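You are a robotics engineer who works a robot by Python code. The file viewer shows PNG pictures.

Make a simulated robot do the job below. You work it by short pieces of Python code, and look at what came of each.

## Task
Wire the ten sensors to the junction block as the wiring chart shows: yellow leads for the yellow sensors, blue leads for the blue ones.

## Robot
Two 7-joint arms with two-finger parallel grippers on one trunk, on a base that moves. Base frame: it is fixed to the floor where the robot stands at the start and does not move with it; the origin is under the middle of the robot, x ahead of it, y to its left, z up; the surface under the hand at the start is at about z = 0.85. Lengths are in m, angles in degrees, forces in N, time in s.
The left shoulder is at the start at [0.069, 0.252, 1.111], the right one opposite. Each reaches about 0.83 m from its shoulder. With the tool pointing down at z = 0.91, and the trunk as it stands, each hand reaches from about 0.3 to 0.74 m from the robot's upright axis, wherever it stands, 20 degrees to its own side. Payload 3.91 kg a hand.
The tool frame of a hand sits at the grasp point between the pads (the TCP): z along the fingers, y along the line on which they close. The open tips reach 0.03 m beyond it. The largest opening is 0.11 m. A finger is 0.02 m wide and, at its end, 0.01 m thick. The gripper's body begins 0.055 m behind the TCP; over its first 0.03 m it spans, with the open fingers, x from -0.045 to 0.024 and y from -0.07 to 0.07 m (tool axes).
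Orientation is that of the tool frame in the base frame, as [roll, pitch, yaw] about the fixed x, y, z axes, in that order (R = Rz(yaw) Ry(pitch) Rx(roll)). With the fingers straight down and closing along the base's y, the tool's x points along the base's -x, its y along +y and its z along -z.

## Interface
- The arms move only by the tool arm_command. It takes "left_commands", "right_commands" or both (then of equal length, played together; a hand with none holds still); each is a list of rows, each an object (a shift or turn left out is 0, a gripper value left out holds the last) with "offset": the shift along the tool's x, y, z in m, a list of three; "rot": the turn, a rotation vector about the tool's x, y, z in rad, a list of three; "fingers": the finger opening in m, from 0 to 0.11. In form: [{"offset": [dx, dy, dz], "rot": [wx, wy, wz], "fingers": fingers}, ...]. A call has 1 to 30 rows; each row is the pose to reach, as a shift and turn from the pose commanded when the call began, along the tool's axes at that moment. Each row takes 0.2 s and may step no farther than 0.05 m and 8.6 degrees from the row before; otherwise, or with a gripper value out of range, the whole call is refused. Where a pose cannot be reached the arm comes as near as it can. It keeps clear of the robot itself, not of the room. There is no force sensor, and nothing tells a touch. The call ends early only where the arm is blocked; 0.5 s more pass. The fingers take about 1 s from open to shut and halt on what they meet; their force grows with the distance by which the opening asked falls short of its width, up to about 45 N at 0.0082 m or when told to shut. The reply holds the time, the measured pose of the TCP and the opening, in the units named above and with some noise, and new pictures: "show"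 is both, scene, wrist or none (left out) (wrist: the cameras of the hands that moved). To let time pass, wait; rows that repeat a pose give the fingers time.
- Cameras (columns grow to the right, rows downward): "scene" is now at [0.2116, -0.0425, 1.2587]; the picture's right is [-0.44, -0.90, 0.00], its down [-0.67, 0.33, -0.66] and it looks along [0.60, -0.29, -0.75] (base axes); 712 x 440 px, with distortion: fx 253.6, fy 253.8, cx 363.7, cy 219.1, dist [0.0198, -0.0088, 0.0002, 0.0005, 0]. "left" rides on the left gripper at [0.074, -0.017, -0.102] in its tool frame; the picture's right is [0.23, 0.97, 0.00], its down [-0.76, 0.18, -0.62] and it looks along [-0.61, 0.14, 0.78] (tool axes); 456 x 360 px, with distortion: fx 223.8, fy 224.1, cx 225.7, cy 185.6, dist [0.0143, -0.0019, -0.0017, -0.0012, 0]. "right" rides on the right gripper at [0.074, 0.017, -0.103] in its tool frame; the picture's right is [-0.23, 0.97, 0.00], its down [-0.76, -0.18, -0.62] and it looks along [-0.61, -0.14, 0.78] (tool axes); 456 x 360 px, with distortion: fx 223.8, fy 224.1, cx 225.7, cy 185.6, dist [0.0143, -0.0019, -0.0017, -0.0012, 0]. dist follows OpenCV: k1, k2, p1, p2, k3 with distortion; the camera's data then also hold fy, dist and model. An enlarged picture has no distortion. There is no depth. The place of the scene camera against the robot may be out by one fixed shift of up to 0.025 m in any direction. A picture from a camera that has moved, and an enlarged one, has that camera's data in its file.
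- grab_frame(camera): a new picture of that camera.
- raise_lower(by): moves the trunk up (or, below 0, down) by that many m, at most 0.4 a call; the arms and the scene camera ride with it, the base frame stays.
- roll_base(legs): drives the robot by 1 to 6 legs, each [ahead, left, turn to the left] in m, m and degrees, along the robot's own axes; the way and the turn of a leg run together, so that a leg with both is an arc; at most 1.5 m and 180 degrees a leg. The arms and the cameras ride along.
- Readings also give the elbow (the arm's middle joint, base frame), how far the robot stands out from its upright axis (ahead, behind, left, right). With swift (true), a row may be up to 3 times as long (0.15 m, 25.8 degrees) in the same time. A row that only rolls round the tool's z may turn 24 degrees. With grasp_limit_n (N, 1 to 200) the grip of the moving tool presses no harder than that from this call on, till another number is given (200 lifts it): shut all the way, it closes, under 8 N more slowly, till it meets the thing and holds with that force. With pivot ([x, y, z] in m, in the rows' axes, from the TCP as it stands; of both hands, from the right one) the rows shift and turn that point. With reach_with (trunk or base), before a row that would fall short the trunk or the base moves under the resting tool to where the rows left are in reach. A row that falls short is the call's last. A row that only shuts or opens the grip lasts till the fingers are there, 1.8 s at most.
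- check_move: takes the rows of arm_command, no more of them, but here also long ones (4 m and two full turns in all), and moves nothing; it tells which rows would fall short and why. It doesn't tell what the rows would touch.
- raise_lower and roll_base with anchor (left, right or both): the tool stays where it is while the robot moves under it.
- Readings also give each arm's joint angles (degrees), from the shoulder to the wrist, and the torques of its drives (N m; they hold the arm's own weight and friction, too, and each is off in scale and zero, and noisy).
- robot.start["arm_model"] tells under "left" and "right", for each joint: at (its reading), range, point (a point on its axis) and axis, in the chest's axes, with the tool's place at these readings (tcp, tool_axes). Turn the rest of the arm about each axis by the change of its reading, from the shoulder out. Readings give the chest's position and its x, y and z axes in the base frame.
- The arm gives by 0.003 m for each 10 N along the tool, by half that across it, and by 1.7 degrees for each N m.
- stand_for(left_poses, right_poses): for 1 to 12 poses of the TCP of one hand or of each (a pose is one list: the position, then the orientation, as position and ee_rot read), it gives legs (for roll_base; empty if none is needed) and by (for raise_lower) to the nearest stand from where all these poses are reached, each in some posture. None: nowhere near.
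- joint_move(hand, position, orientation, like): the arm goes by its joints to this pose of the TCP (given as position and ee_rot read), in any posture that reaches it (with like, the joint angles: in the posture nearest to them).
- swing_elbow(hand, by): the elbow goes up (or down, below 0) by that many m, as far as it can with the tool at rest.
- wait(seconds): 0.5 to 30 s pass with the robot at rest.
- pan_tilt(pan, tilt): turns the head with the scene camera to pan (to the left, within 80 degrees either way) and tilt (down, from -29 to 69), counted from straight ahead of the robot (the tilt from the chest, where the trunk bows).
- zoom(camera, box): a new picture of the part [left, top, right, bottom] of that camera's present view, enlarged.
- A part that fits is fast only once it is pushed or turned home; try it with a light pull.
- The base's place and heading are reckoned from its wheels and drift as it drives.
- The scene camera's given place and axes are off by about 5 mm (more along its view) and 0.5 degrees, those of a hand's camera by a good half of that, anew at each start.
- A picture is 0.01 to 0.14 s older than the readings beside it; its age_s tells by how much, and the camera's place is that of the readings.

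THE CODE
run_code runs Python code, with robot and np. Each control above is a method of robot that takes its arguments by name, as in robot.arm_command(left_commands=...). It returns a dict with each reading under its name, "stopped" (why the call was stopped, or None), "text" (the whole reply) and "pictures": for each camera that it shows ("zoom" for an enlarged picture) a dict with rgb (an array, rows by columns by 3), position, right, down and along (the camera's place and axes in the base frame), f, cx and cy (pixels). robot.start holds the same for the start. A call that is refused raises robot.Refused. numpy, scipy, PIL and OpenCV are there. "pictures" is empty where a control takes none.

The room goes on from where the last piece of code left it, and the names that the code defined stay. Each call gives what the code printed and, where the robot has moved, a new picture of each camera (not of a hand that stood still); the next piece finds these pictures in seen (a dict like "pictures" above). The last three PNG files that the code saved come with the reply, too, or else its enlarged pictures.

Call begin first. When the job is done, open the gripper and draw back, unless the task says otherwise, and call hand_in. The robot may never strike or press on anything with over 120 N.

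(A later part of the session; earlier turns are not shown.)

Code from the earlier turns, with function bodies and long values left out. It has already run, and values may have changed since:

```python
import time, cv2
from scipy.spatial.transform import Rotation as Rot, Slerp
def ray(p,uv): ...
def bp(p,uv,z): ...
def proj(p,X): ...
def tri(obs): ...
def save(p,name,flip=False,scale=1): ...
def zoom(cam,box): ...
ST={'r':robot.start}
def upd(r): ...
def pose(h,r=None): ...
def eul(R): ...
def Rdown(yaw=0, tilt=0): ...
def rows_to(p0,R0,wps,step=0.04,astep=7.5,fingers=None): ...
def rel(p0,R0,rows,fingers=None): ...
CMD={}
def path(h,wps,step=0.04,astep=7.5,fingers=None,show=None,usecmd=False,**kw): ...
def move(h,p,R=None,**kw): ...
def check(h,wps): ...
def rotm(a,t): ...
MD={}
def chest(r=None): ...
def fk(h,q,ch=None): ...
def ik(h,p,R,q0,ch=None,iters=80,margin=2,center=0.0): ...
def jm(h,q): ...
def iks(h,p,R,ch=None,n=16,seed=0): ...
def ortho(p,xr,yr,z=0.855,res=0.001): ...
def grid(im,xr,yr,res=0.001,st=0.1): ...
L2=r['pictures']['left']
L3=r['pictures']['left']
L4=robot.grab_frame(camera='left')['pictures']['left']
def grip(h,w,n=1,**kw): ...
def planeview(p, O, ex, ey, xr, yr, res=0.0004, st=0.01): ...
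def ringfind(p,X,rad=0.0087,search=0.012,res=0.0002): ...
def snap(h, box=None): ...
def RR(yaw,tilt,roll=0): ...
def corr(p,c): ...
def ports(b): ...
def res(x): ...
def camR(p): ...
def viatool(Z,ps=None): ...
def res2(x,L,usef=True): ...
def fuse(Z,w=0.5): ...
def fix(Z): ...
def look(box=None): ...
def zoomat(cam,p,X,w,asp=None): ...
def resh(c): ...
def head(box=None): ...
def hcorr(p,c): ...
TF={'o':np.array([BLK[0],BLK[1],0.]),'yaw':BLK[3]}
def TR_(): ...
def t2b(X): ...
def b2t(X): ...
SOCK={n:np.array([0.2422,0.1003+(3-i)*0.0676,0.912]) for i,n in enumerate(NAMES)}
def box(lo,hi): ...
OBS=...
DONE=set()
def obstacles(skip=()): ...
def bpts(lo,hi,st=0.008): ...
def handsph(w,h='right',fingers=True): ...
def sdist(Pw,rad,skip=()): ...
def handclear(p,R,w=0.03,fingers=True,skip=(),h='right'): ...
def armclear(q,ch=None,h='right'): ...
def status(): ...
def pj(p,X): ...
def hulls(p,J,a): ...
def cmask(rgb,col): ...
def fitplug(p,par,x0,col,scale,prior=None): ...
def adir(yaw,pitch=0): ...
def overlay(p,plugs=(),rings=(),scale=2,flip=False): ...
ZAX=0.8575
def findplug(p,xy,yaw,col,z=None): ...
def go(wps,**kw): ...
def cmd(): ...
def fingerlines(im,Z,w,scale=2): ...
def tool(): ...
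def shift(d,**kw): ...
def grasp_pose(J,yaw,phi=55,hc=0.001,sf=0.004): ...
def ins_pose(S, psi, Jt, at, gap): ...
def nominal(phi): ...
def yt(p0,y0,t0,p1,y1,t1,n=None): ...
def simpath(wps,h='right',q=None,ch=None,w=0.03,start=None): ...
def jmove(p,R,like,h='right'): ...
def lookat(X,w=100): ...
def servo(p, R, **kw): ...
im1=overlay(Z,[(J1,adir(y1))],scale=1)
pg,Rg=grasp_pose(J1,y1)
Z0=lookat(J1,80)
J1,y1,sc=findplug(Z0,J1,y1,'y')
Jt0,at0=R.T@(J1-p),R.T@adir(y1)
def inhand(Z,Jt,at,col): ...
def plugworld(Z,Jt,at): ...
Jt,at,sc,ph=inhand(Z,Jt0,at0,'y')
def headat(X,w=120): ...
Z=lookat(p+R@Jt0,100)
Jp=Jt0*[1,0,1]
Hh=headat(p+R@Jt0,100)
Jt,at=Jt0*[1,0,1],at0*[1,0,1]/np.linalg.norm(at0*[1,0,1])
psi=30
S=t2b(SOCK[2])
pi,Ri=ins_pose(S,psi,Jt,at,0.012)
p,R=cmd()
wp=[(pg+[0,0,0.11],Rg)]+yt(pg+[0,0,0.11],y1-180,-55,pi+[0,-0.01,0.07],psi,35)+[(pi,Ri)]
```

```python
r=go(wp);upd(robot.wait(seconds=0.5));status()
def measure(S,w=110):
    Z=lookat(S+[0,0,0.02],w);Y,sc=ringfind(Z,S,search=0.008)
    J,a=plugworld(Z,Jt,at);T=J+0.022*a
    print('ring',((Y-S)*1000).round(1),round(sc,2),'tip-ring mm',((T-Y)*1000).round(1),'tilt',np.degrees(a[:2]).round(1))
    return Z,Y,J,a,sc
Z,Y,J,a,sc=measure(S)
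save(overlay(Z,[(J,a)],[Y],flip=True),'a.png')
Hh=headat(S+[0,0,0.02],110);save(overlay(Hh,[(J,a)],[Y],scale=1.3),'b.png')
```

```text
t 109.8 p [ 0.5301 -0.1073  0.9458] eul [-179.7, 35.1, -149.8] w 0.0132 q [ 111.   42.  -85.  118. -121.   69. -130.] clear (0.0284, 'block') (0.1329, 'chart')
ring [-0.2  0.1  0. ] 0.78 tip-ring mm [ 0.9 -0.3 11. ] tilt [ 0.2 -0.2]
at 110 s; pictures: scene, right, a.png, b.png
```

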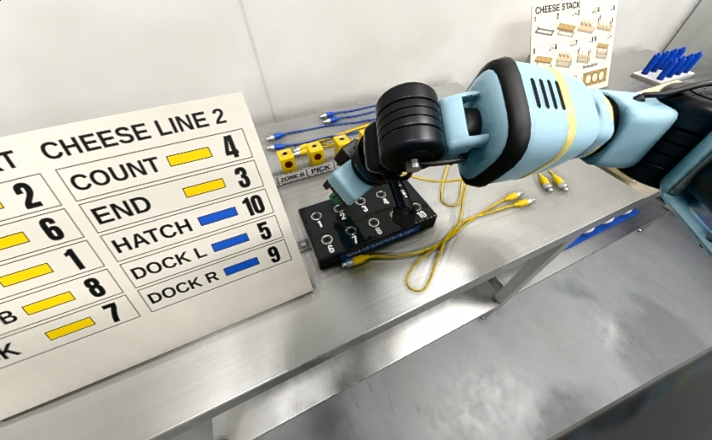

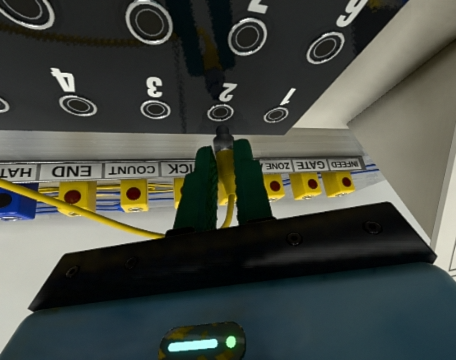

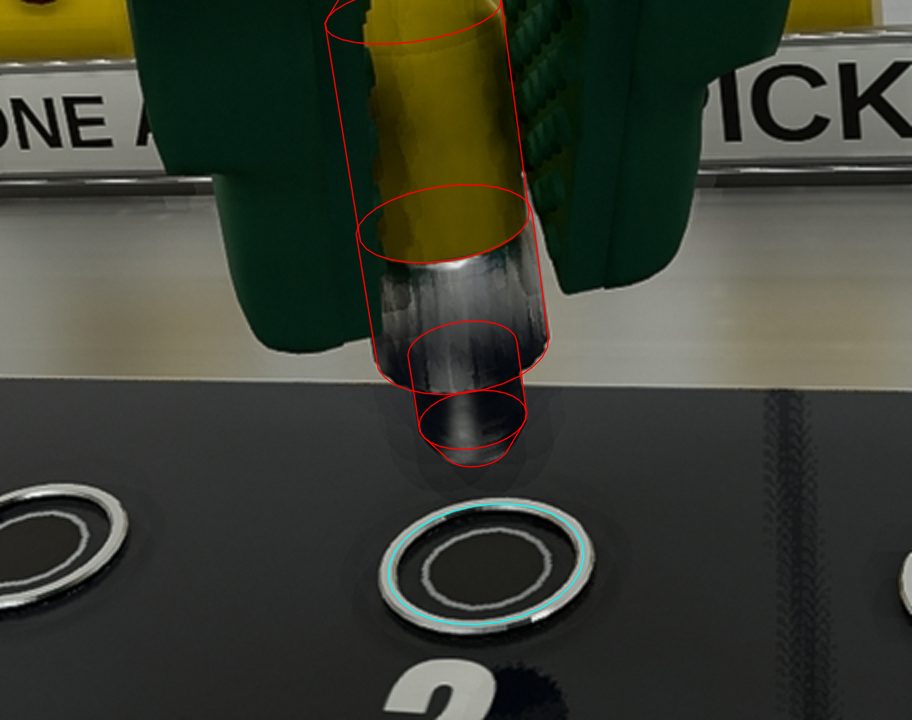

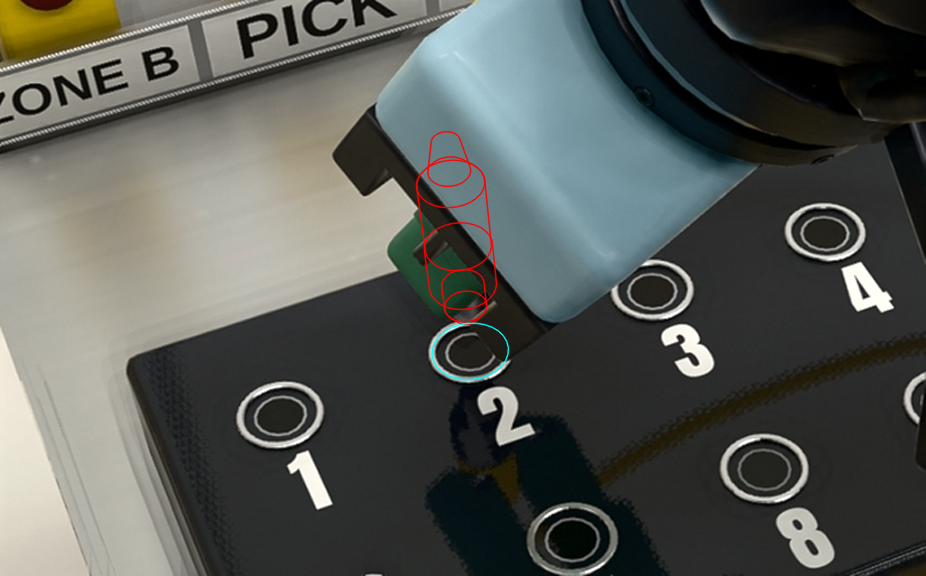

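```python
T=J+0.022*a
r=shift([Y[0]-T[0],Y[1]-T[1],-(T[2]-Y[2])+0.002],step=0.005)
ims=[]
def jac():
    q=np.array(ST['r']['right_joint angles']);p,R,P,A=fk('right',q);return np.vstack([np.cross(A,p-P).T,A.T])
for dz in (0,-0.005,-0.004,-0.003,-0.002):
    if dz: r=shift([0,0,dz],step=0.003)
    upd(robot.wait(seconds=0.5))
    Z=lookat(S+[0,0,0.012],90);J,a=plugworld(Z,Jt,at);T=J+0.022*a
    print('cmd z',cmd()[0][2].round(4),'meas-cmd',((Z['tool'][0]-cmd()[0])*1000).round(1),'tip',((T-Y)*1000).round(1),ST['r']['right_joint torques'])
    ims.append(overlay(Z,[(J,a)],[Y],flip=True,scale=1))
save(np.vstack([np.hstack(ims[:3]),np.hstack(ims[3:]+[0*ims[0]])]),'a.png')
```

```text
cmd z 0.9376 meas-cmd [ 0.4 -0.3 -0.8] tip [-0.1 -0.3  2.2] [17.67, -0.77, 8.49, -0.94, -0.42, -0.39, 0.07]
cmd z 0.9326 meas-cmd [ 1.3 -0.2  0.2] tip [ 0.9 -0.1 -1.8] [16.93, -0.88, 7.86, -0.74, -0.11, -0.23, 0.07]
cmd z 0.9286 meas-cmd [-0.4 -0.2  1.9] tip [-0.7  0.1 -4. ] [14.92, -1.34, 6.17, -0.29, 0.43, -0.25, 0.07]
off by [ 0.0006 -0.0012  0.0044] 0.6 | t: 114.0
cmd z 0.9256 meas-cmd [ 0.7 -0.7  4.2] tip [ 0.6 -0.5 -4.6] [13.35, -1.26, 4.67, -0.44, 0.64, -0.05, 0.07]
off by [-0.0003 -0.0002  0.0053] 0.7 | t: 115.0
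cmd z 0.9236 meas-cmd [-0.3 -0.5  5. ] tip [-0.3 -0.2 -5.8] [12.18, -1.36, 3.79, -0.58, 0.81, 0.1, 0.08]
at 115 s; pictures: scene, right, a.png
```

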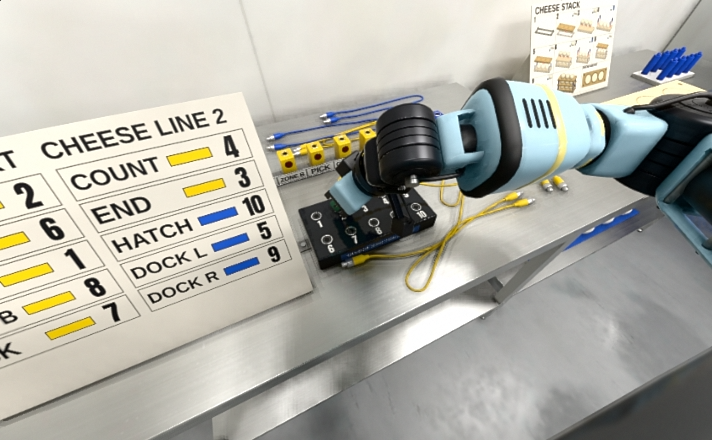

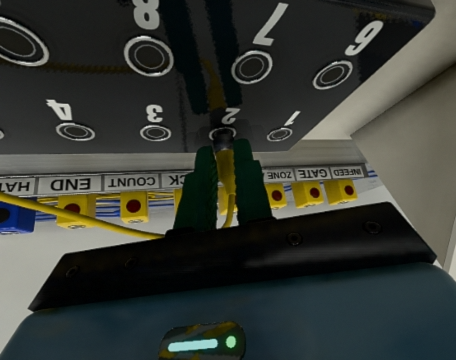

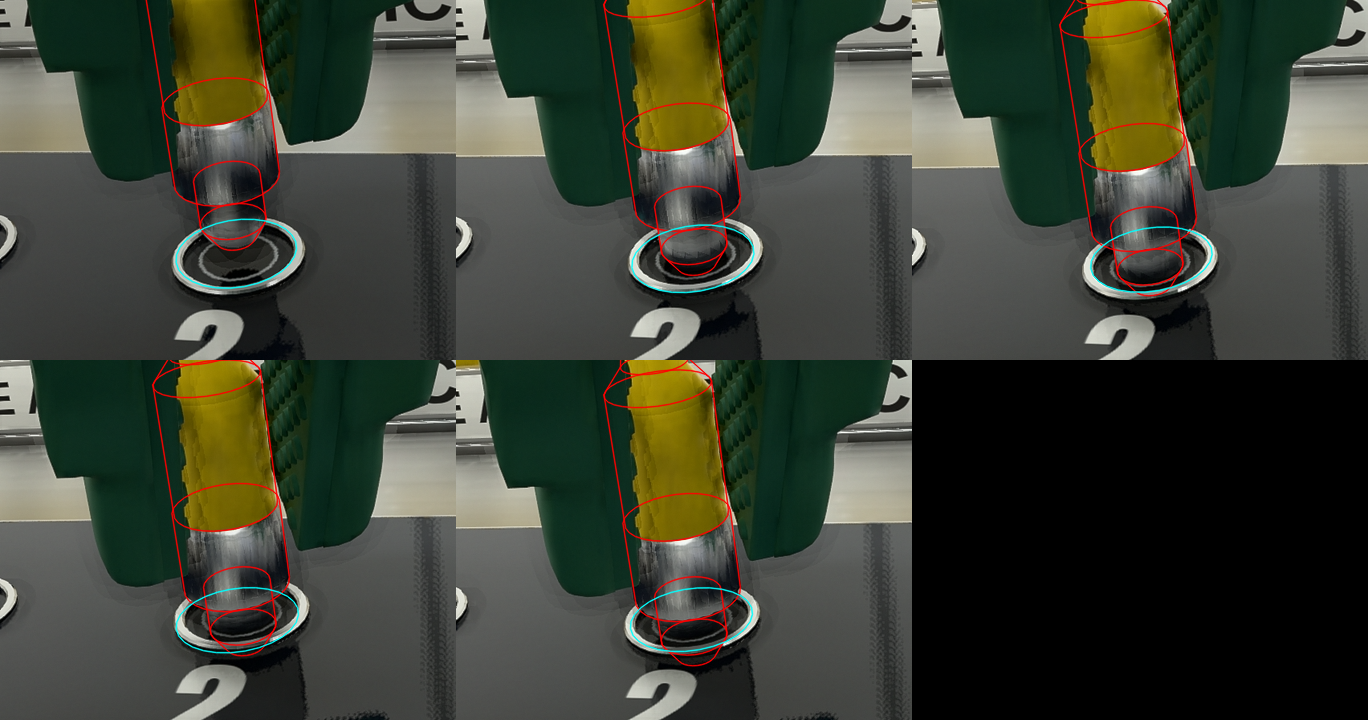

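```python
def force(t0):
    dt=np.array(ST['r']['right_joint torques'])-t0;Jm=jac()
    return -np.linalg.lstsq(Jm[:3].T,dt,rcond=None)[0]
def path(h,wps,step=0.04,astep=7.5,fingers=None,show=None,usecmd=False,contact=False,**kw):
    p0,R0=CMD[h] if (usecmd and h in CMD) else pose(h)
    rows=rows_to(p0,R0,wps,step,astep)
    while rows:
        ch=rows[:30];rows=rows[30:]
        args={h+'_commands':rel(p0,R0,ch,fingers)}
        if show and not rows: args['show']=show
        r=upd(robot.arm_command(**args,**kw))
        p0,R0=ch[-1]; CMD[h]=(p0,R0)
        pm,Rm=pose(h)
        e=np.linalg.norm(pm-p0);ea=np.degrees(Rot.from_matrix(Rm.T@R0).magnitude())
        if r.get('stopped') or (not contact and (e>0.006 or ea>2)):
            print('off by',pm-p0,round(ea,1),'|',[l for l in r['text'].split('\n') if ':' not in l[:32] or 'short' in l])
            if r.get('stopped') or e>0.012 or ea>4:
                CMD.pop(h,None); raise RuntimeError('move fell short')
    return r
t0=np.array([17.67, -0.77, 8.49, -0.94, -0.42, -0.39, 0.07]);print(force(t0))
ims=[]
for dz in (-0.002,-0.002,-0.002):
    r=shift([0,0,dz],step=0.003,contact=True)
    upd(robot.wait(seconds=0.5))
    Z=lookat(S+[0,0,0.012],90);J,a=plugworld(Z,Jt,at);T=J+0.022*a
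    print('cmd z',cmd()[0][2].round(4),'meas-cmd',((Z['tool'][0]-cmd()[0])*1000).round(1),'tip',((T-Y)*1000).round(1),force(t0).round(1))
    ims.append(overlay(Z,[(J,a)],[],flip=True,scale=1))
save(np.hstack(ims),'a.png')
```

```text
[ 1.92   -1.2381 10.9678]
cmd z 0.9216 meas-cmd [ 0.6 -0.2  5.9] tip [ 0.7  0.1 -6.8] [ 1.8 -1.5 12.7]
cmd z 0.9196 meas-cmd [-0.3 -0.8  4.8] tip [ -0.6  -0.5 -10.1] [-0.5 -3.   9.9]
cmd z 0.9176 meas-cmd [ 0.1 -1.1  5.7] tip [ -0.   -0.8 -11.1] [-0.  -1.4 11.7]
at 118 s; pictures: scene, right, a.png
```

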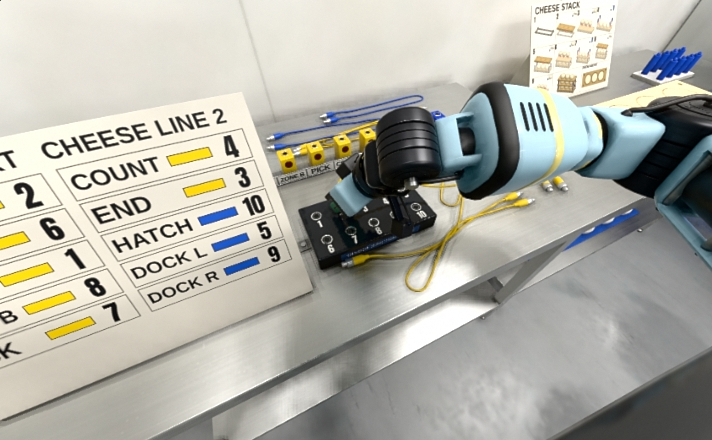

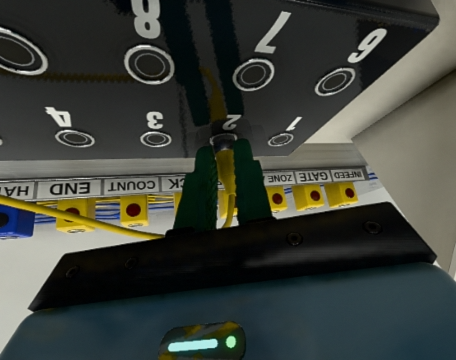

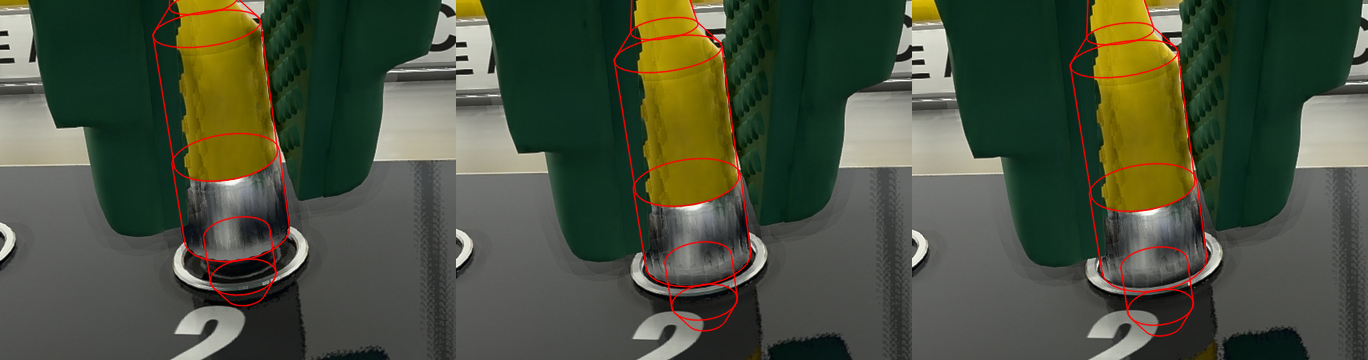

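```python
ims=[]
for dz in (-0.003,0.008,0.002,0.0015):
    r=shift([0,0,dz],step=0.003,contact=True)
    upd(robot.wait(seconds=0.5))
    Z=lookat(S+[0,0,0.012],90);J,a=plugworld(Z,Jt,at);T=J+0.022*a
    Y2,sc=ringfind(Z,Y,search=0.005)
    print('cmd z',cmd()[0][2].round(4),'meas-cmd',((Z['tool'][0]-cmd()[0])*1000).round(1),'tip',((T-Y)*1000).round(1),force(t0).round(1),((Y2-Y)*1000).round(1),round(sc,2))
    ims.append(overlay(Z,[(J,a)],[],flip=True,scale=1)[60:,80:400])
save(np.hstack(ims),'a.png')
```

```text
cmd z 0.9146 meas-cmd [-0.  -0.4  9.2] tip [ -0.    0.  -10.5] [ 0.5 -1.5 16.8] [ 0.2 -0.1  0. ] 0.39
cmd z 0.9226 meas-cmd [ 0.6 -0.3  1.3] tip [ -0.   -0.1 -10.6] [1.1 0.1 2.8] [ 0.1 -0.2  0. ] 0.39
cmd z 0.9246 meas-cmd [ 0.6 -0.3 -0.7] tip [  0.1  -0.1 -10.6] [ 2.2 -1.  -0.3] [ 0.1 -0.3  0. ] 0.38
cmd z 0.9261 meas-cmd [ 0.8 -0.8 -2.1] tip [  0.1  -0.7 -10.7] [ 2.5 -0.4 -2. ] [ 0.1 -0.9  0. ] 0.39
at 123 s; pictures: scene, a.png
```

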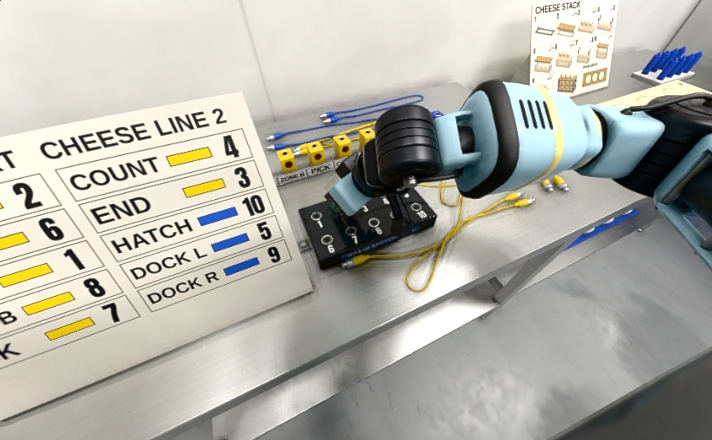

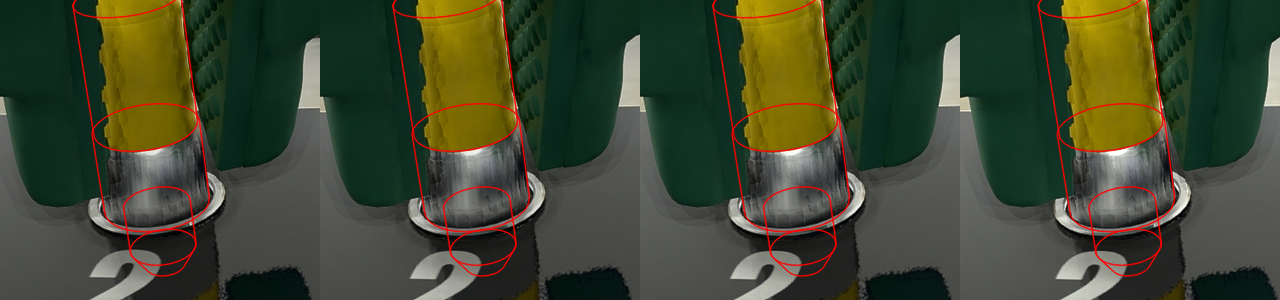

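```python
r=shift([0,0,0.002],step=0.003,contact=True);upd(robot.wait(seconds=0.5))
Z=lookat(S+[0,0,0.012],90);J,a=plugworld(Z,Jt,at);T=J+0.022*a
print('meas-cmd',((Z['tool'][0]-cmd()[0])*1000).round(1),'tip',((T-Y)*1000).round(1),force(t0).round(1))
r=shift([0,0,-0.005],step=0.003,contact=True)
r=grip('right',0.028)
DONE.add(2)
p,R=cmd()
r=go([(p-0.05*R[:,2],R)],step=0.015)
Z=lookat(S+[0,0,0.02],130);save(Z,'a.png',flip=True,scale=1.5)
r=go([(p-0.05*R[:,2]+[-0.03,-0.05,0.06],R),(np.array([0.45,-0.42,1.1]),Rdown(30,20))]);status()
Hh=headat([0.47,-0.22,0.87],300);save(Hh,'b.png',scale=1.3)
```

```text
meas-cmd [ 1.3  0.5 -3.7] tip [  0.4   0.5 -10.3] [ 2.7  0.  -5.5]
off by [ 0.0008  0.0271 -0.0087] 1.8 | ['right hand out of reach, approached as far as the arm can: row 10 (row 10: joint 7 at its end (1 is at the shoulder); short by 0.029 m and 2.0 degrees)', "right joints allow a turn about the tool's z of: [340.0, 0.0]"]
Traceback (most recent call last):
  File "code37", line 11, in <module>
    r=go([(p-0.05*R[:,2]+[-0.03,-0.05,0.06],R),(np.array([0.45,-0.42,1.1]),Rdown(30,20))]);status()
  File "code25", line 3, in go
    kw.setdefault('usecmd',True);return path('right',wps,**kw)
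                                        ~~~~^^^^^^^^^^^^^^^^^^
  File "code35", line 19, in path
    CMD.pop(h,None); raise RuntimeError('move fell short')
                     ^^^^^^^^^^^^^^^^^^^^^^^^^^^^^^^^^^^^^
RuntimeError: move fell short
at 131 s; pictures: scene, right, a.png
```

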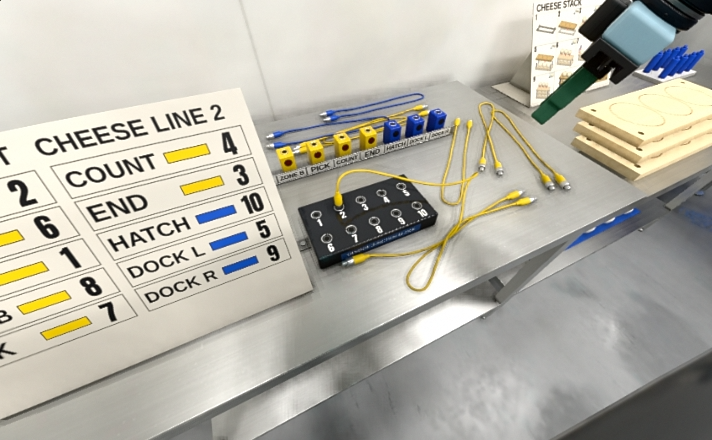

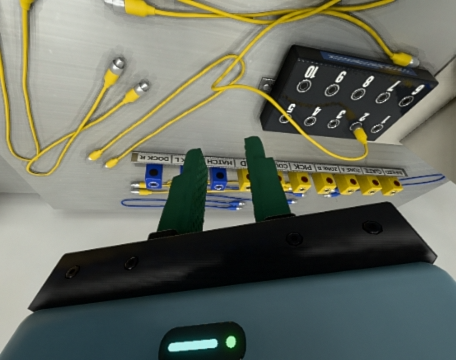

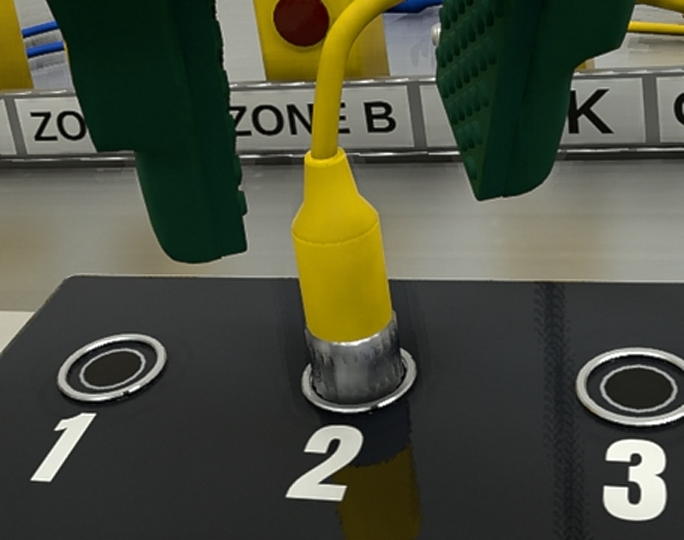

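```python
def check(h,wps):
    p0,R0=CMD.get(h) or pose(h)
    r=robot.check_move(**{h+'_commands':rel(p0,R0,[(np.array(p,float),R) for p,R in wps])})
    return r['text']
def cmd():
    if 'right' not in CMD: CMD['right']=tool()
    return CMD['right']
def go(wps,**kw):
    cmd()
    if not kw.get('contact'):
        t=check('right',wps)
        if not t.startswith('every row'): raise RuntimeError(t)
    kw.setdefault('usecmd',True);return path('right',wps,**kw)
CMD.pop('right',None);status()
w=[([0.1,0.6,1.0],Rdown(270,35))];print(check('left',w))
r=path('left',w,show='wrist');Lp=r['pictures']['left']
save(planeview(Lp,np.array([0,0.12,0.]),np.array([-1.,0,0]),np.array([0,0,-1.]),(-0.6,0.4),(-1.0,0.05),res=0.0013,st=0.05),'a.png')
```

```text
t 130.8 p [ 0.4508 -0.3929  1.0913] eul [179.9, 21.8, -150.1] w 0.0282 q [ 117.   79.  -60.  115.  -81.   94. -172.] clear (0.2005, 'block') (0.2791, 'table')
every row is in reach
at 132 s; pictures: scene, left, a.png
```

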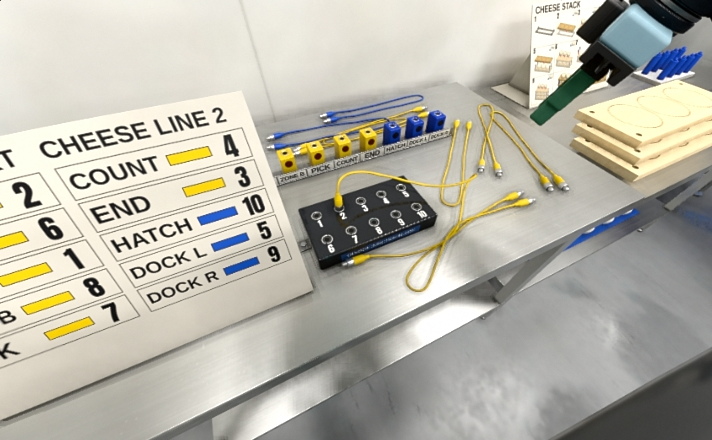

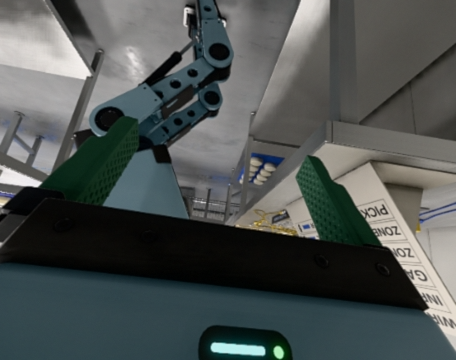

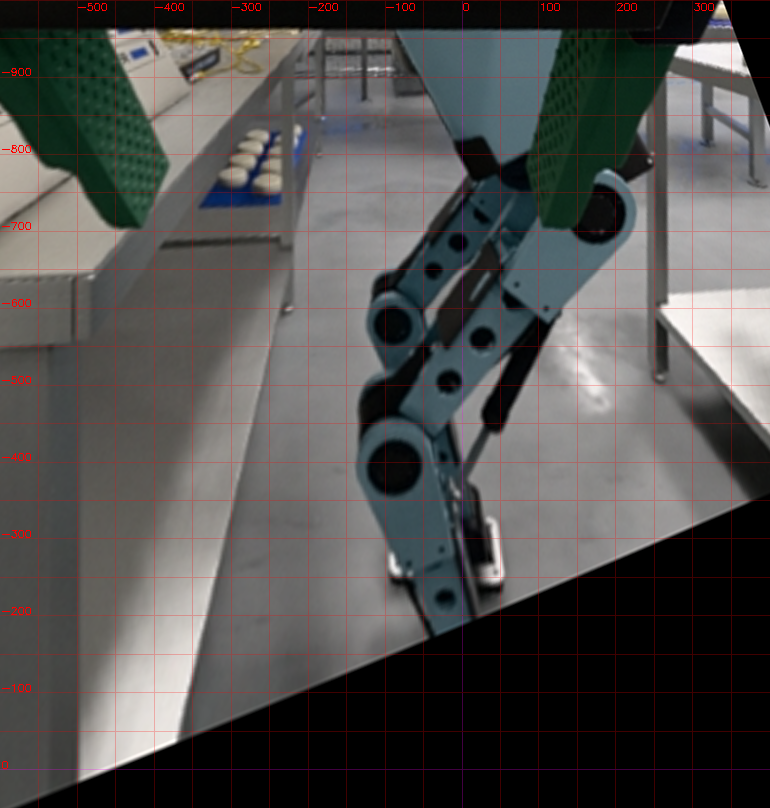

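```python
w=[([0.0,0.55,1.0],Rdown(270,0))];print(check('left',w));r=path('left',w,usecmd=True);print(r['left_elbow'],r['stands out'])
def simq(wps,q,ch=None,w=0.03,skip=()):
    p0,R0=fk('right',q,ch)[:2];hc=(9,'');ac=(9,'');emax=0;Q=[]
    for i,(p,R) in enumerate(rows_to(p0,R0,wps,0.04,10)):
        q,e=ik('right',p,R,q,ch,iters=8,center=0.1);emax=max(emax,e);Q.append(q)
        if e>0.01: break
        ac=min(ac,armclear(q,ch))
    Q=np.array(Q);rg=MD['right']['rng'];M=np.minimum(Q-rg[:,0],rg[:,1]-Q).min(0)
    return dict(q=q.round(),err=round(float(emax),4),M=M.round(),arm=ac)
def pathclear(wps,w=0.03,start=None,skip=(),fingers=True):
    p0,R0=start or cmd()
    return min(handclear(p,R,w,skip=skip,fingers=fingers) for p,R in rows_to(p0,R0,wps,0.02,6))
def jclear(q0,q1):
    hc=(9,'');ac=(9,'')
    for s in np.linspace(0,1,25):
        q=q0+(q1-q0)*s;p,R=fk('right',q)[:2];hc=min(hc,handclear(p,R,0.03));ac=min(ac,armclear(q))
    return hc,ac
def postures(wps,ch=None,verbose=True):
    p,R=wps[0];sols=[]
    for base in ([110,50,-85,110],[80,40,-50,100]):
        for wr in ([-90,70,-90],[-90,70,90],[90,-70,-90],[90,-70,90],[0,70,0],[0,-70,0],[-10,70,150],[-10,70,-150]):
            q,e=ik('right',np.array(p,float),R,base+wr,ch,center=0.3,iters=50)
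            if e<1e-3 and q[0]>20 and all(np.abs(q-o).max()>45 for o in sols): sols.append(q)
    out=[]
    for q in sols:
        s=simq(wps[1:],q,ch);s['q0']=q
        s['score']=min(s['M'][[4,6]].min()*0.6,s['M'][[0,1,2,5]].min()+10,40)-2000*s['err']-1000*max(0,0.04-s['arm'][0]);out.append(s)
    out.sort(key=lambda s:-s['score'])
    if verbose:
        for s in out[:3]: print(s['q0'].round(),'->',s['q'],s['err'],s['M'],s['arm'],round(s['score']))
    return out
def qnow(): return np.array(ST['r']['right_joint angles'])
def enter(wps,pick=0):
    s=postures(wps)[pick];c=jclear(qnow(),s['q0']);print('joint path',c)
    if s['err']>0.003 or c[0][0]<0.08 or c[1][0]<0.05: raise RuntimeError('no safe posture')
    jmove(wps[0][0],wps[0][1],s['q0']);print(qnow().round())
J2=np.array([0.4334,-0.0912,ZAX]);y2=89
G=J2-0.04*adir(y2);R=Rdown(y2-180,0)
pv=np.array([G[0],G[1],0.93])
print(pathclear([(pv-[0,0,0.0485],R)],w=0.009,start=(pv,R),skip=('table',)))
postures([(np.array([0.42,-0.36,1.1]),R),(pv+[0,-0.03,0.08],R),(pv-[0,0,0.0485],R),(pv-[0.06,0,0.0485],R)]);
R=Rdown(y2,0)
postures([(np.array([0.42,-0.36,1.1]),R),(pv+[0,-0.03,0.08],R),(pv-[0,0,0.0485],R),(pv-[0.06,0,0.0485],R)]);
```

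```text
every row is in reach
[0.2922, 0.4679, 1.2396] [0.481, 0.297, 0.651, 0.645]
(-0.005, 'block')
[145.  69. -91. 112. -72. 108. -43.] -> [ 121.   38. -103.  128.  -95.   80.    2.] 0.0 [ 27.  59.  44.  16.  69.  11. 135.] (0.0989, 'chart') 21
[ 145.   69.  -92.  112.  109. -107.  137.] -> [ 159.   14. -145.  127.  112.  -37.  170.] 0.0109 [11. 37.  2. 17. 52. 11.  2.] (0.099, 'chart') -21
[ 144.   69.  -91.  112.  108. -108.  -42.] -> [ 120.   38. -102.  128.   85.  -80.    2.] 0.0 [ 27.  59.  45.  16.  55.  11. 135.] (0.099, 'chart') 21
[146.  69. -93. 112. -71. 107. 137.] -> [ 159.   14. -145.  127.  -68.   37.  170.] 0.0108 [11. 37.  2. 17. 78. 11.  2.] (0.099, 'chart') -20
at 137 s; pictures: scene, left
```

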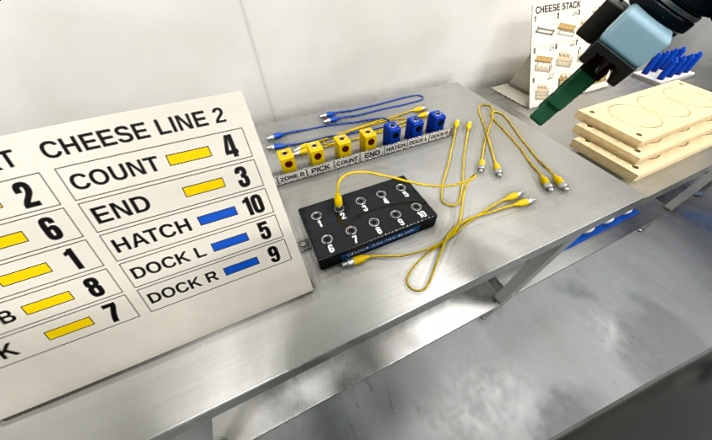

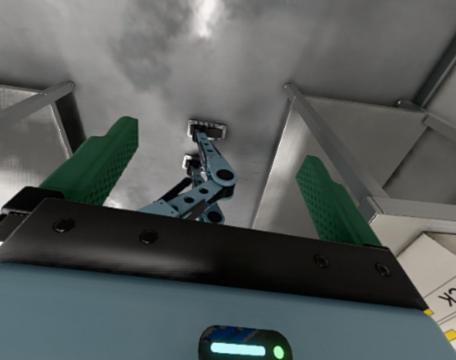

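```python
OBS['block']=box([-0.035,-0.118,0.85],[0.087,0.118,0.886])
ql=np.array([-5,22,0,35,0,0,0.]);pl,Rl,Pl,_=fk('left',ql);print(pl,Pl[3],Pl[5])
q0=np.array(ST['r']['left_joint angles']);print(q0)
for s in np.linspace(0,1,6):
    p_,R_,P_,_=fk('left',q0+(ql-q0)*s);print(p_,P_[3],armclear(q0+(ql-q0)*s,h='left'),handclear(p_,R_,0.11,h='left'))
```

```text
[-0.075   0.5361  0.3744] [-0.0776  0.3771  0.8464] [-0.0871  0.4778  0.5548]
[ -36.1  144.5 -109.   132.6   72.5   78.7  -80. ]
[-0.0013  0.551   0.9982] [0.2911 0.4687 1.2403] (0.1943, 'chart') (0.2677, 'table')
[-0.0615  0.5401  0.8513] [0.1861 0.5556 1.1941] (0.2718, 'table') (0.2867, 'table')
[-0.0404  0.5224  0.6822] [0.0776 0.5862 1.1141] (0.2654, 'table') (0.2787, 'table')
[0.0383 0.5374 0.544 ] [-0.01    0.5603  1.016 ] (0.2595, 'table') (0.2842, 'table')
[0.0535 0.5841 0.4536] [-0.0628  0.4861  0.9201] (0.2546, 'table') (0.3401, 'table')
[-0.075   0.5361  0.3744] [-0.0776  0.3771  0.8464] (0.2479, 'table') (0.4205, 'table')
at 137 s; pictures: none, as the robot has not moved
```

```python
ql=np.array([-5,17,0,35,0,0,0.]);pl,Rl,Pl,_=fk('left',ql)
r=jmove(pl,Rl,ql,h='left');print(r['left_joint angles'],r['left_elbow'],r['stands out'],r['chest position'])
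R=Rot.from_euler('y',-5,degrees=True).as_matrix()@Rdown(y2-180,0)
G=J2-0.045*adir(y2)+[-0.001,0,-0.0075+0.002];pn=G-0.03*R[:,2]
print(handclear(pn,R,0.009,skip=('table',)))
w=[(np.array([0.45,-0.39,1.09]),Rdown(-30,10)),(np.array([0.42,-0.3,1.05]),R),(pn+[-0.005,-0.01,0.1],R),(pn+[0,0,0.035],R)]
print(simq(w,qnow()),pathclear(w))
r=go(w,fingers=0.009);upd(robot.wait(seconds=0.5));status()
Z=look([160,60,310,180]);print(findplug(Z,J2,y2,'y'))
save(fingerlines(overlay(Z,[(J2,adir(y2))]),Z,0.009),'a.png')
```

```text
[-5.0, 16.8, 0.4, 34.8, 5.9, 0.2, -6.4] [-0.081, 0.35, 0.836] [0.481, 0.296, 0.545, 0.645] [0.0494, 0.0009, 1.132]
(0.0052, 'block')
{'q': array([123.,  39., -98., 122., -95.,  83.,  -5.]), 'err': 0.0, 'M': array([36., 62., 49., 19., 69.,  5.,  9.]), 'arm': (0.1258, 'chart')} (0.0032, 'block')
t 148.1 p [ 0.4285 -0.1355  0.9154] eul [175.1, 0.0, 89.0] w 0.0087 q [ 110.   39.  -84.  122. -100.   94.   -7.] clear (0.0082, 'block') (0.1258, 'chart')
(array([ 0.4417, -0.0896,  0.8575]), 89.94087175569139, np.float64(0.4))
at 148 s; pictures: scene, right, left, a.png
```

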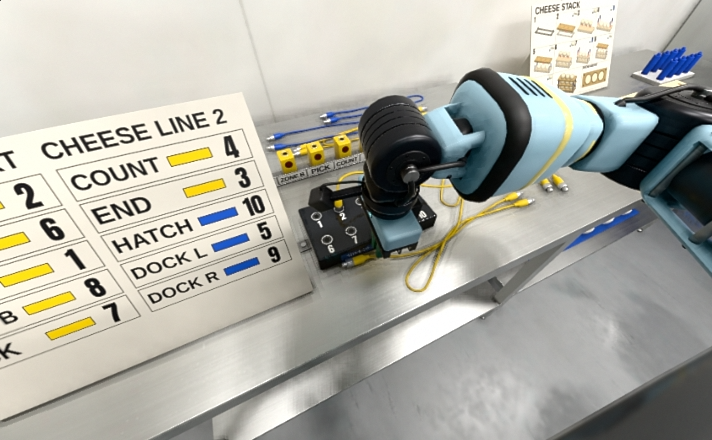

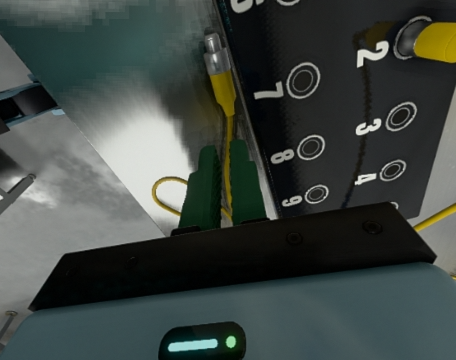

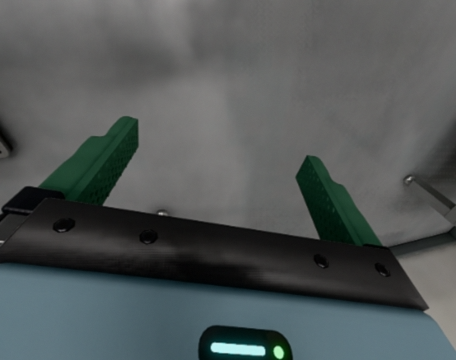

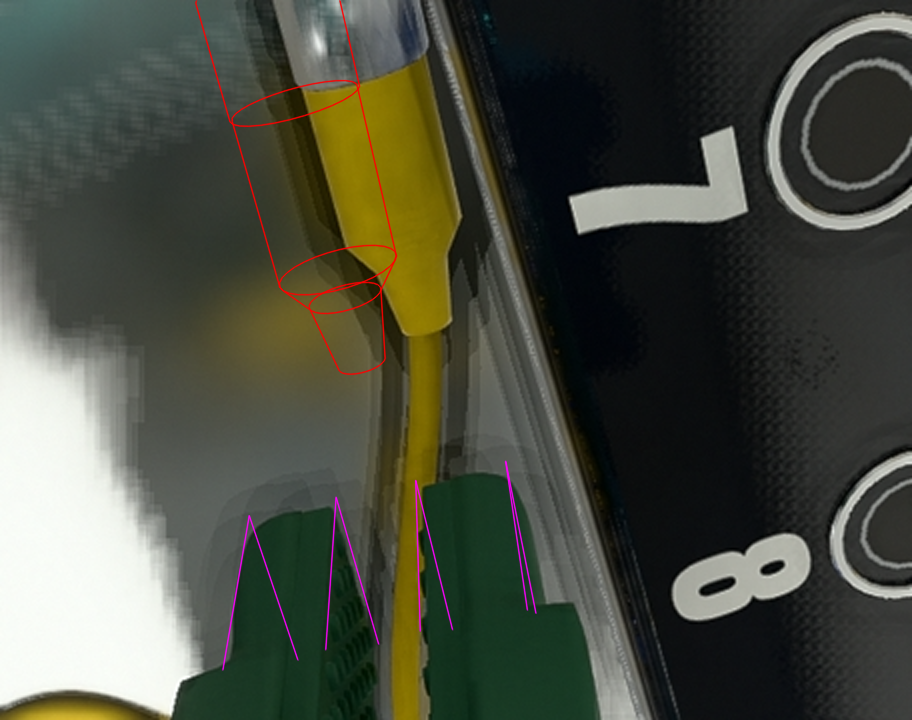

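```python
def topview(Z,c,half=0.05,z=0.856,res=None,st=0.01):
    res=res or half/300
    xr=(c[0]-half,c[0]+half);yr=(c[1]-half,c[1]+half)
    im=ortho(Z,xr,yr,z=z,res=res);ov=im.copy()
    xs=np.arange(np.ceil(xr[0]/st),xr[1]/st);ys=np.arange(np.ceil(yr[0]/st),yr[1]/st)
    for a in xs: v=int(round((xr[1]-a*st)/res));cv2.line(ov,(0,v),(im.shape[1],v),(255,0,0),1)
    for a in ys: u=int(round((yr[1]-a*st)/res));cv2.line(ov,(u,0),(u,im.shape[0]),(255,0,0),1)
    im=cv2.addWeighted(im,0.75,ov,0.25,0)
    for a in xs: cv2.putText(im,'%d'%round(a*st*1000),(1,int((xr[1]-a*st)/res)-1),0,0.38,(255,0,0),1)
    for a in ys: cv2.putText(im,'%d'%round(a*st*1000),(int((yr[1]-a*st)/res)+1,11),0,0.38,(255,0,0),1)
    return im
def cableat(Z,c,d,col,z=0.855,half=0.012):
    # centres of cable strands crossing the line through c along d
    s=np.arange(-half,half,0.0002);P=np.array([c[0],c[1],z])+s[:,None]*np.array(d)
    uv=pj(Z,P).astype(np.float32);m=cv2.remap(cmask(Z['rgb'],col)[0],uv[None,:,0],uv[None,:,1],cv2.INTER_LINEAR)[0]>0.5
    e=np.diff(np.r_[0,m,0].astype(int));return [((P[a]+P[b-1])/2,round((b-a)*0.2,1)) for a,b in zip(np.where(e>0)[0],np.where(e<0)[0]) if b-a>5]
r=shift([0.004,-0.012,0.01],fingers=0.04);upd(robot.wait(seconds=0.5))
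Z=look([150,20,350,200])
for y in (-0.125,-0.135,-0.145,-0.155,-0.165): print(cableat(Z,(0.437,y),[1,0,0],'y',half=0.02))
save(topview(Z,(0.44,-0.13),0.06),'a.png')
```

```text
[(array([ 0.4406, -0.125 ,  0.855 ]), np.float64(4.2))]
[(array([ 0.438, -0.135,  0.855]), np.float64(4.6))]
[(array([ 0.4346, -0.145 ,  0.855 ]), np.float64(4.6))]
[(array([ 0.4313, -0.155 ,  0.855 ]), np.float64(4.4))]
[(array([ 0.4283, -0.165 ,  0.855 ]), np.float64(4.4))]
at 149 s; pictures: scene, right, a.png
```

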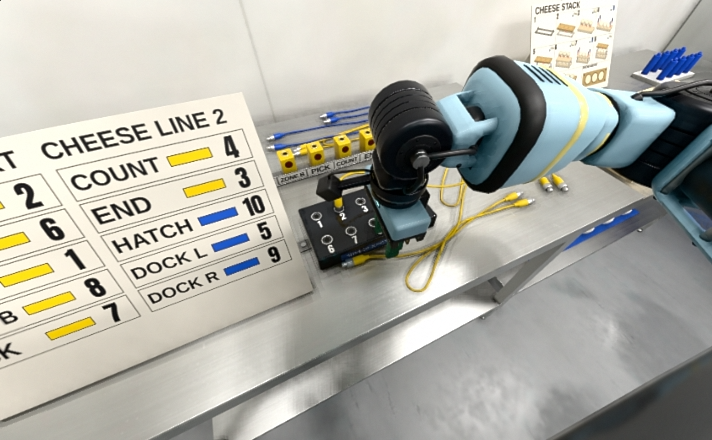

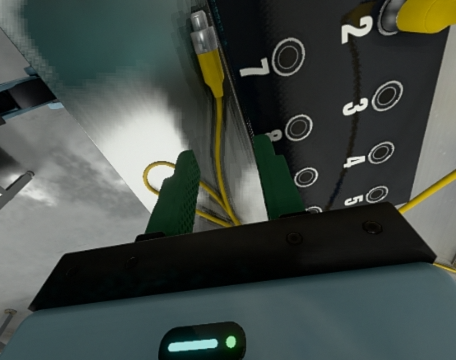

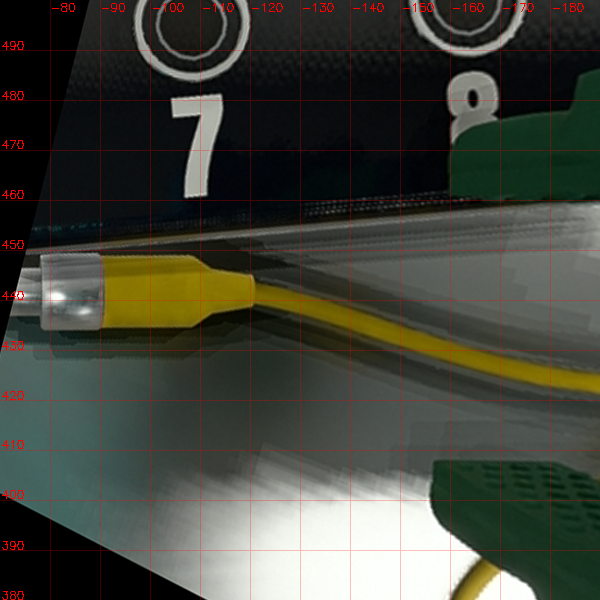

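```python
R=Rot.from_euler('y',-5,degrees=True).as_matrix()@Rdown(78-180,0)
G=np.array([0.4328,-0.15,0.8505]);pn=G-0.03*R[:,2]
print(handclear(pn,R,0.011,skip=('table',)))
r=go([(pn+[-0.002,0,0.042],R)],fingers=0.011);r=grip('right',0.011)
r=servo(pn,R,step=0.01);status()
r=grip('right',0.0,grasp_limit_n=15);status()
p,_=cmd();R2=Rdown(84-180,0);pe=np.array([0.374,-0.138,0.881])
r=go([(p+[-0.005,0,0.008],R),(pe+[0,0,0.008],R2),(pe,R2)],step=0.015);status()
r=grip('right',0.02);r=shift([0,0,0.06],step=0.02);upd(robot.wait(seconds=0.5))
Z=look();save(topview(Z,(0.38,-0.09),0.06),'a.png')
```

```text
(0.0032, 'block')
t 151.9 p [ 0.4303 -0.1514  0.8824] eul [175.0, -0.7, 78.1] w 0.0106 q [ 105.   41.  -85.  122. -105.   91.    2.] clear (0.0011, 'table') (0.1236, 'chart')
t 152.6 p [ 0.4302 -0.1513  0.8824] eul [175.0, -0.7, 78.2] w 0.0031 q [ 105.   41.  -85.  122. -105.   91.    2.] clear (0.0014, 'table') (0.1235, 'chart')
t 154.3 p [ 0.3742 -0.1395  0.8843] eul [180.0, -0.1, 84.0] w 0.0038 q [ 105.   40.  -86.  129. -100.   93.    4.] clear (0.0043, 'table') (0.1357, 'chart')
at 156 s; pictures: scene, right, a.png
```

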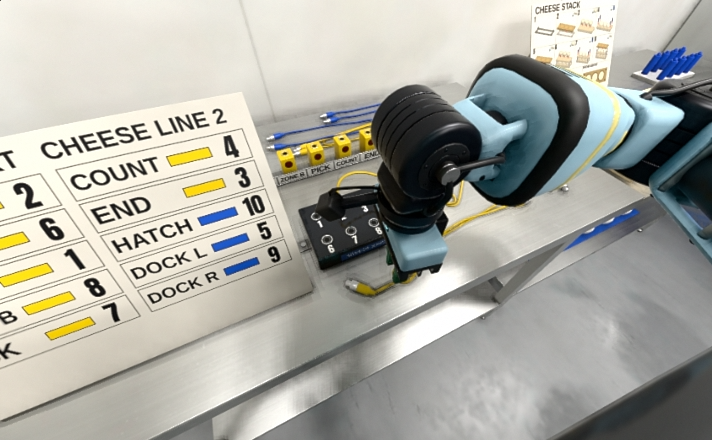

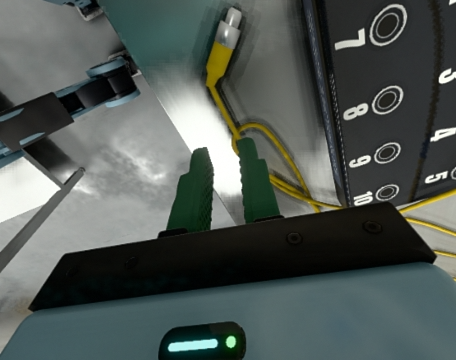

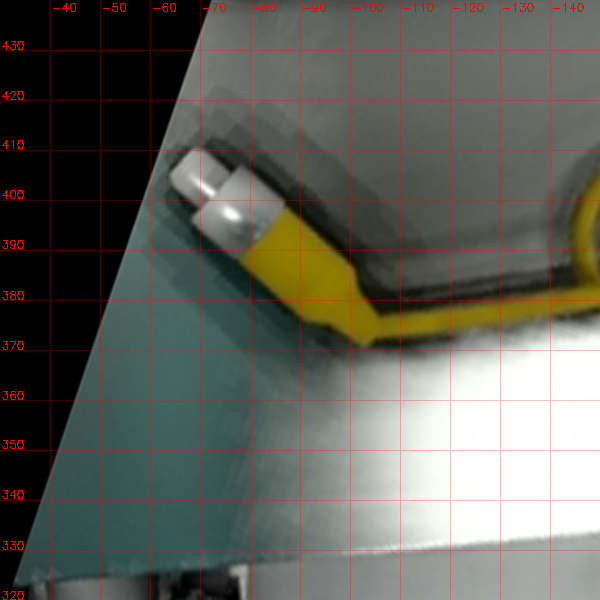

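```python
J2,y2,sc=findplug(Z,(0.393,-0.083),48,'y');print(J2,y2,sc)
pg,Rg=grasp_pose(J2,y2);print(handclear(pg,Rg,0.028,skip=('table',)))
TRK={0:([0.0514,0,1.1223],28.85),0.07:([0.0301,0,1.1941],21.35),0.14:([-0.0127,0,1.2608],7.85)}
def chest_at(bx,by,yaw=0,up=0):
    t,pt=TRK[up];Rz=Rot.from_euler('z',yaw,degrees=True).as_matrix()
    return np.array([bx,by,0])+Rz@np.array(t),Rz@Rot.from_euler('y',pt,degrees=True).as_matrix()
w=[(pg+[0.03,-0.1,0.18],Rg),(pg+[0,0,0.08],Rg),(pg,Rg)]
for b in [(0,0),(-0.08,0)]:
    print(b);postures(w,chest_at(*b))
S=t2b(SOCK['INFEED']);Jt,at=nominal(55)
for b in [(0.17,0),(0.19,0.08)]:
  for psi in (70,95):
    pi,Ri=ins_pose(S,psi,Jt,at,-0.01)
    print(b,psi,handclear(pi,Ri,0.028));postures([(pi+[0,-0.25,0.12],Ri),(pi+[0,0,0.08],Ri),(pi,Ri)],chest_at(*b))
```

```text
[ 0.3938 -0.0817  0.8575] 48.2328258939252 0.43
(0.0365, 'block')
(0, 0)
(-0.08, 0)
[112.  72. -72. 130. -96.  46.  14.] -> [  85.   55.  -80.  133. -149.   43.   42.] 0.0 [ 60.  78.  67.   7.  15.  66. 129.] (0.0975, 'table') 9
[ 118.   72.  -78.  130.   85.  -44. -166.] -> [  96.   56.  -92.  133.   27.  -40. -129.] 0.0 [54. 77. 55.  7. 89. 69. 15.] (0.0975, 'table') 9
(0.17, 0) 70 (0.008, 'INFEED')
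[121.  41. -73. 104. 100. -72.  -5.] -> [114.   3. -85.  82.  79. -59.  10.] 0.0 [ 48.  25.  62.  41.  67.  44. 162.] (0.0171, 'chart') 12
[ 147.   41. -107.  104.  -62.   52.  167.] -> [ 151.  -11. -134.   82.  -30.   20.  163.] 0.0 [ 13.  12.  13.  41. 103.  67.   2.] (0.0105, 'chart') -28
(0.17, 0) 95 (0.008, 'INFEED')
[120.  36. -72.  91. 113. -81. -38.] -> [112.   0. -81.  68.  98. -65. -31.] 0.0 [ 50.  22.  66.  54.  53.  36. 137.] (0.0397, 'chart') 31
[129.  37. -86.  91. -59.  74. 138.] -> [123.   0. -98.  68. -64.  54. 145.] 0.0 [ 40.  23.  49.  54. 100.  44.  25.] (0.0393, 'chart') 14
(0.19, 0.08) 70 (0.008, 'INFEED')
[120.  54. -71. 110. 105. -74. -13.] -> [113.  17. -85.  99.  78. -60.  13.] 0.0 [ 49.  40.  62.  34.  62.  43. 159.] (0.0215, 'chart') 19
[135.  55. -91. 110. -68.  65. 164.] -> [ 156.    0. -138.   99.  -32.   13.  161.] 0.0 [10. 23.  9. 34. 94. 53.  3.] (0.0199, 'chart') -18
(0.19, 0.08) 95 (0.008, 'INFEED')
[119.  48. -71.  96. 117. -84. -43.] -> [112.  15. -81.  87.  98. -65. -27.] 0.0 [ 51.  37.  66.  47.  49.  34. 132.] (0.0468, 'chart') 29
[128.  49. -84.  96. -57.  78. 133.] -> [124.  15. -98.  87. -67.  52. 149.] 0.0 [40. 38. 49. 47. 97. 40. 21.] (0.0462, 'chart') 13
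at 156 s; pictures: none, as the robot has not moved
```

```python
print('rear leg',bp(Lp,(101,20),0.0),bp(L2,(53,31),0.0),'front leg',bp(L2,(259,15),0.0))
print('rear top corner',tri([(L3,(456-750/2,360-440/2)),(L4,(456-775/2,360-418/2))]))
print('rear shelf far corner',bp(L2,(456-735/2,360-448/2),0.22),bp(L2,(456-830/2,360-615/2),0.22))
```

```text
rear leg [-0.5115 -0.2509  0.    ] [-0.6495  0.1915  0.    ] front leg [0.3343 0.412  0.    ]
rear top corner (array([-0.9041, -1.0132,  0.7143]), [0.027103109145476697, 0.027103109145476617])
rear shelf far corner [-0.5562 -0.2742  0.22  ] [-0.5903  0.1954  0.22  ]
at 156 s; pictures: none, as the robot has not moved
```

```python
def roll(legs,**kw):
    r=upd(robot.roll_base(legs=[[float(v) for v in l] for l in legs],**kw));CMD.clear();print('base',r['robot x, y, heading'],r['stands out']);return r
def base_to(x,y,hd=0):
    bx,by,bh=ST['r']['robot x, y, heading'];d=Rot.from_euler('z',-bh,degrees=True).apply([x-bx,y-by,0])
    if abs(hd-bh)>1.0: return roll([[d[0],d[1],0],[0,0,hd-bh]]) if np.hypot(d[0],d[1])>0.005 else roll([[0,0,hd-bh]])
    return roll([[d[0],d[1],0]])
def aim(X):
    bx,by,bh=ST['r']['robot x, y, heading'];c,Rch=chest();d=Rch.T@(np.array(X)-(c+Rch@np.array([0.06,0,0.2])))
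    upd(robot.pan_tilt(pan=float(np.clip(np.degrees(np.arctan2(d[1],d[0])),-70,70)),tilt=float(np.clip(np.degrees(np.arctan2(-d[2],np.hypot(d[0],d[1]))),-25,68))))
    upd(robot.wait(seconds=0.5))
def reloc(pics,keys=None,search=0.012,thr=0.45,apply=True):
    A=[];B=[];K=[]
    for Z in pics:
        for k in (keys or SOCK):
            if k in DONE: continue
            X=t2b(SOCK[k]);uv=pj(Z,X[None])[0]
            if (X-Z['position'])@Z['along']<0.05 or not(20<uv[0]<Z['rgb'].shape[1]-20 and 20<uv[1]<Z['rgb'].shape[0]-20): continue
            Y,sc=ringfind(Z,X,search=search)
            if sc>thr: A.append(X[:2]);B.append(Y[:2]);K.append(k)
    if len(A)<2: print('reloc: too few',K);return
    A=np.array(A);B=np.array(B);D=B-A;ok=np.linalg.norm(D-np.median(D,0),axis=1)<0.004
    A=A[ok];B=B[ok];a=A-A.mean(0);b=B-B.mean(0)
    th=np.arctan2((a[:,0]*b[:,1]-a[:,1]*b[:,0]).sum(),(a*b).sum()+0.002);R2=Rot.from_euler('z',th).as_matrix()[:2,:2]
    e=b-a@R2.T
    print('reloc',[k for k,o in zip(K,ok) if o],'shift',((B-A).mean(0)*1000).round(1),'turn',round(np.degrees(th),2),'rms',round(1000*np.sqrt((e**2).mean()),2))
    if apply: TF['o'][:2]=R2@(TF['o'][:2]-A.mean(0))+B.mean(0);TF['yaw']+=th
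J2t=b2t(J2)
r=go([(np.array([0.44,-0.2,1.03]),Rdown(-96,-10)),(np.array([0.5,-0.38,1.1]),Rdown(-120,-45))])
r=base_to(-0.11,0)
aim(t2b(SOCK[3]));Zh=headat(t2b(SOCK[3]),200);reloc([Zh]);status()
```

```text
base [-0.1076, -0.0001, -0.1] [0.537, 0.296, 0.545, 0.64]
reloc ['ZONE B', 'PICK', 'COUNT', 1, 3, 4, 5, 7, 8, 9, 10] shift [0.3 0.3] turn 0.12 rms 0.38
t 162.3 p [ 0.3913 -0.3795  1.1009] eul [179.7, -44.8, 60.1] w 0.0197 q [105.  79. -56. 101. -62.  76. -36.] clear (0.2217, 'block') (0.3038, 'table')
at 162 s; pictures: scene, right, left, 290_zoom.png
```

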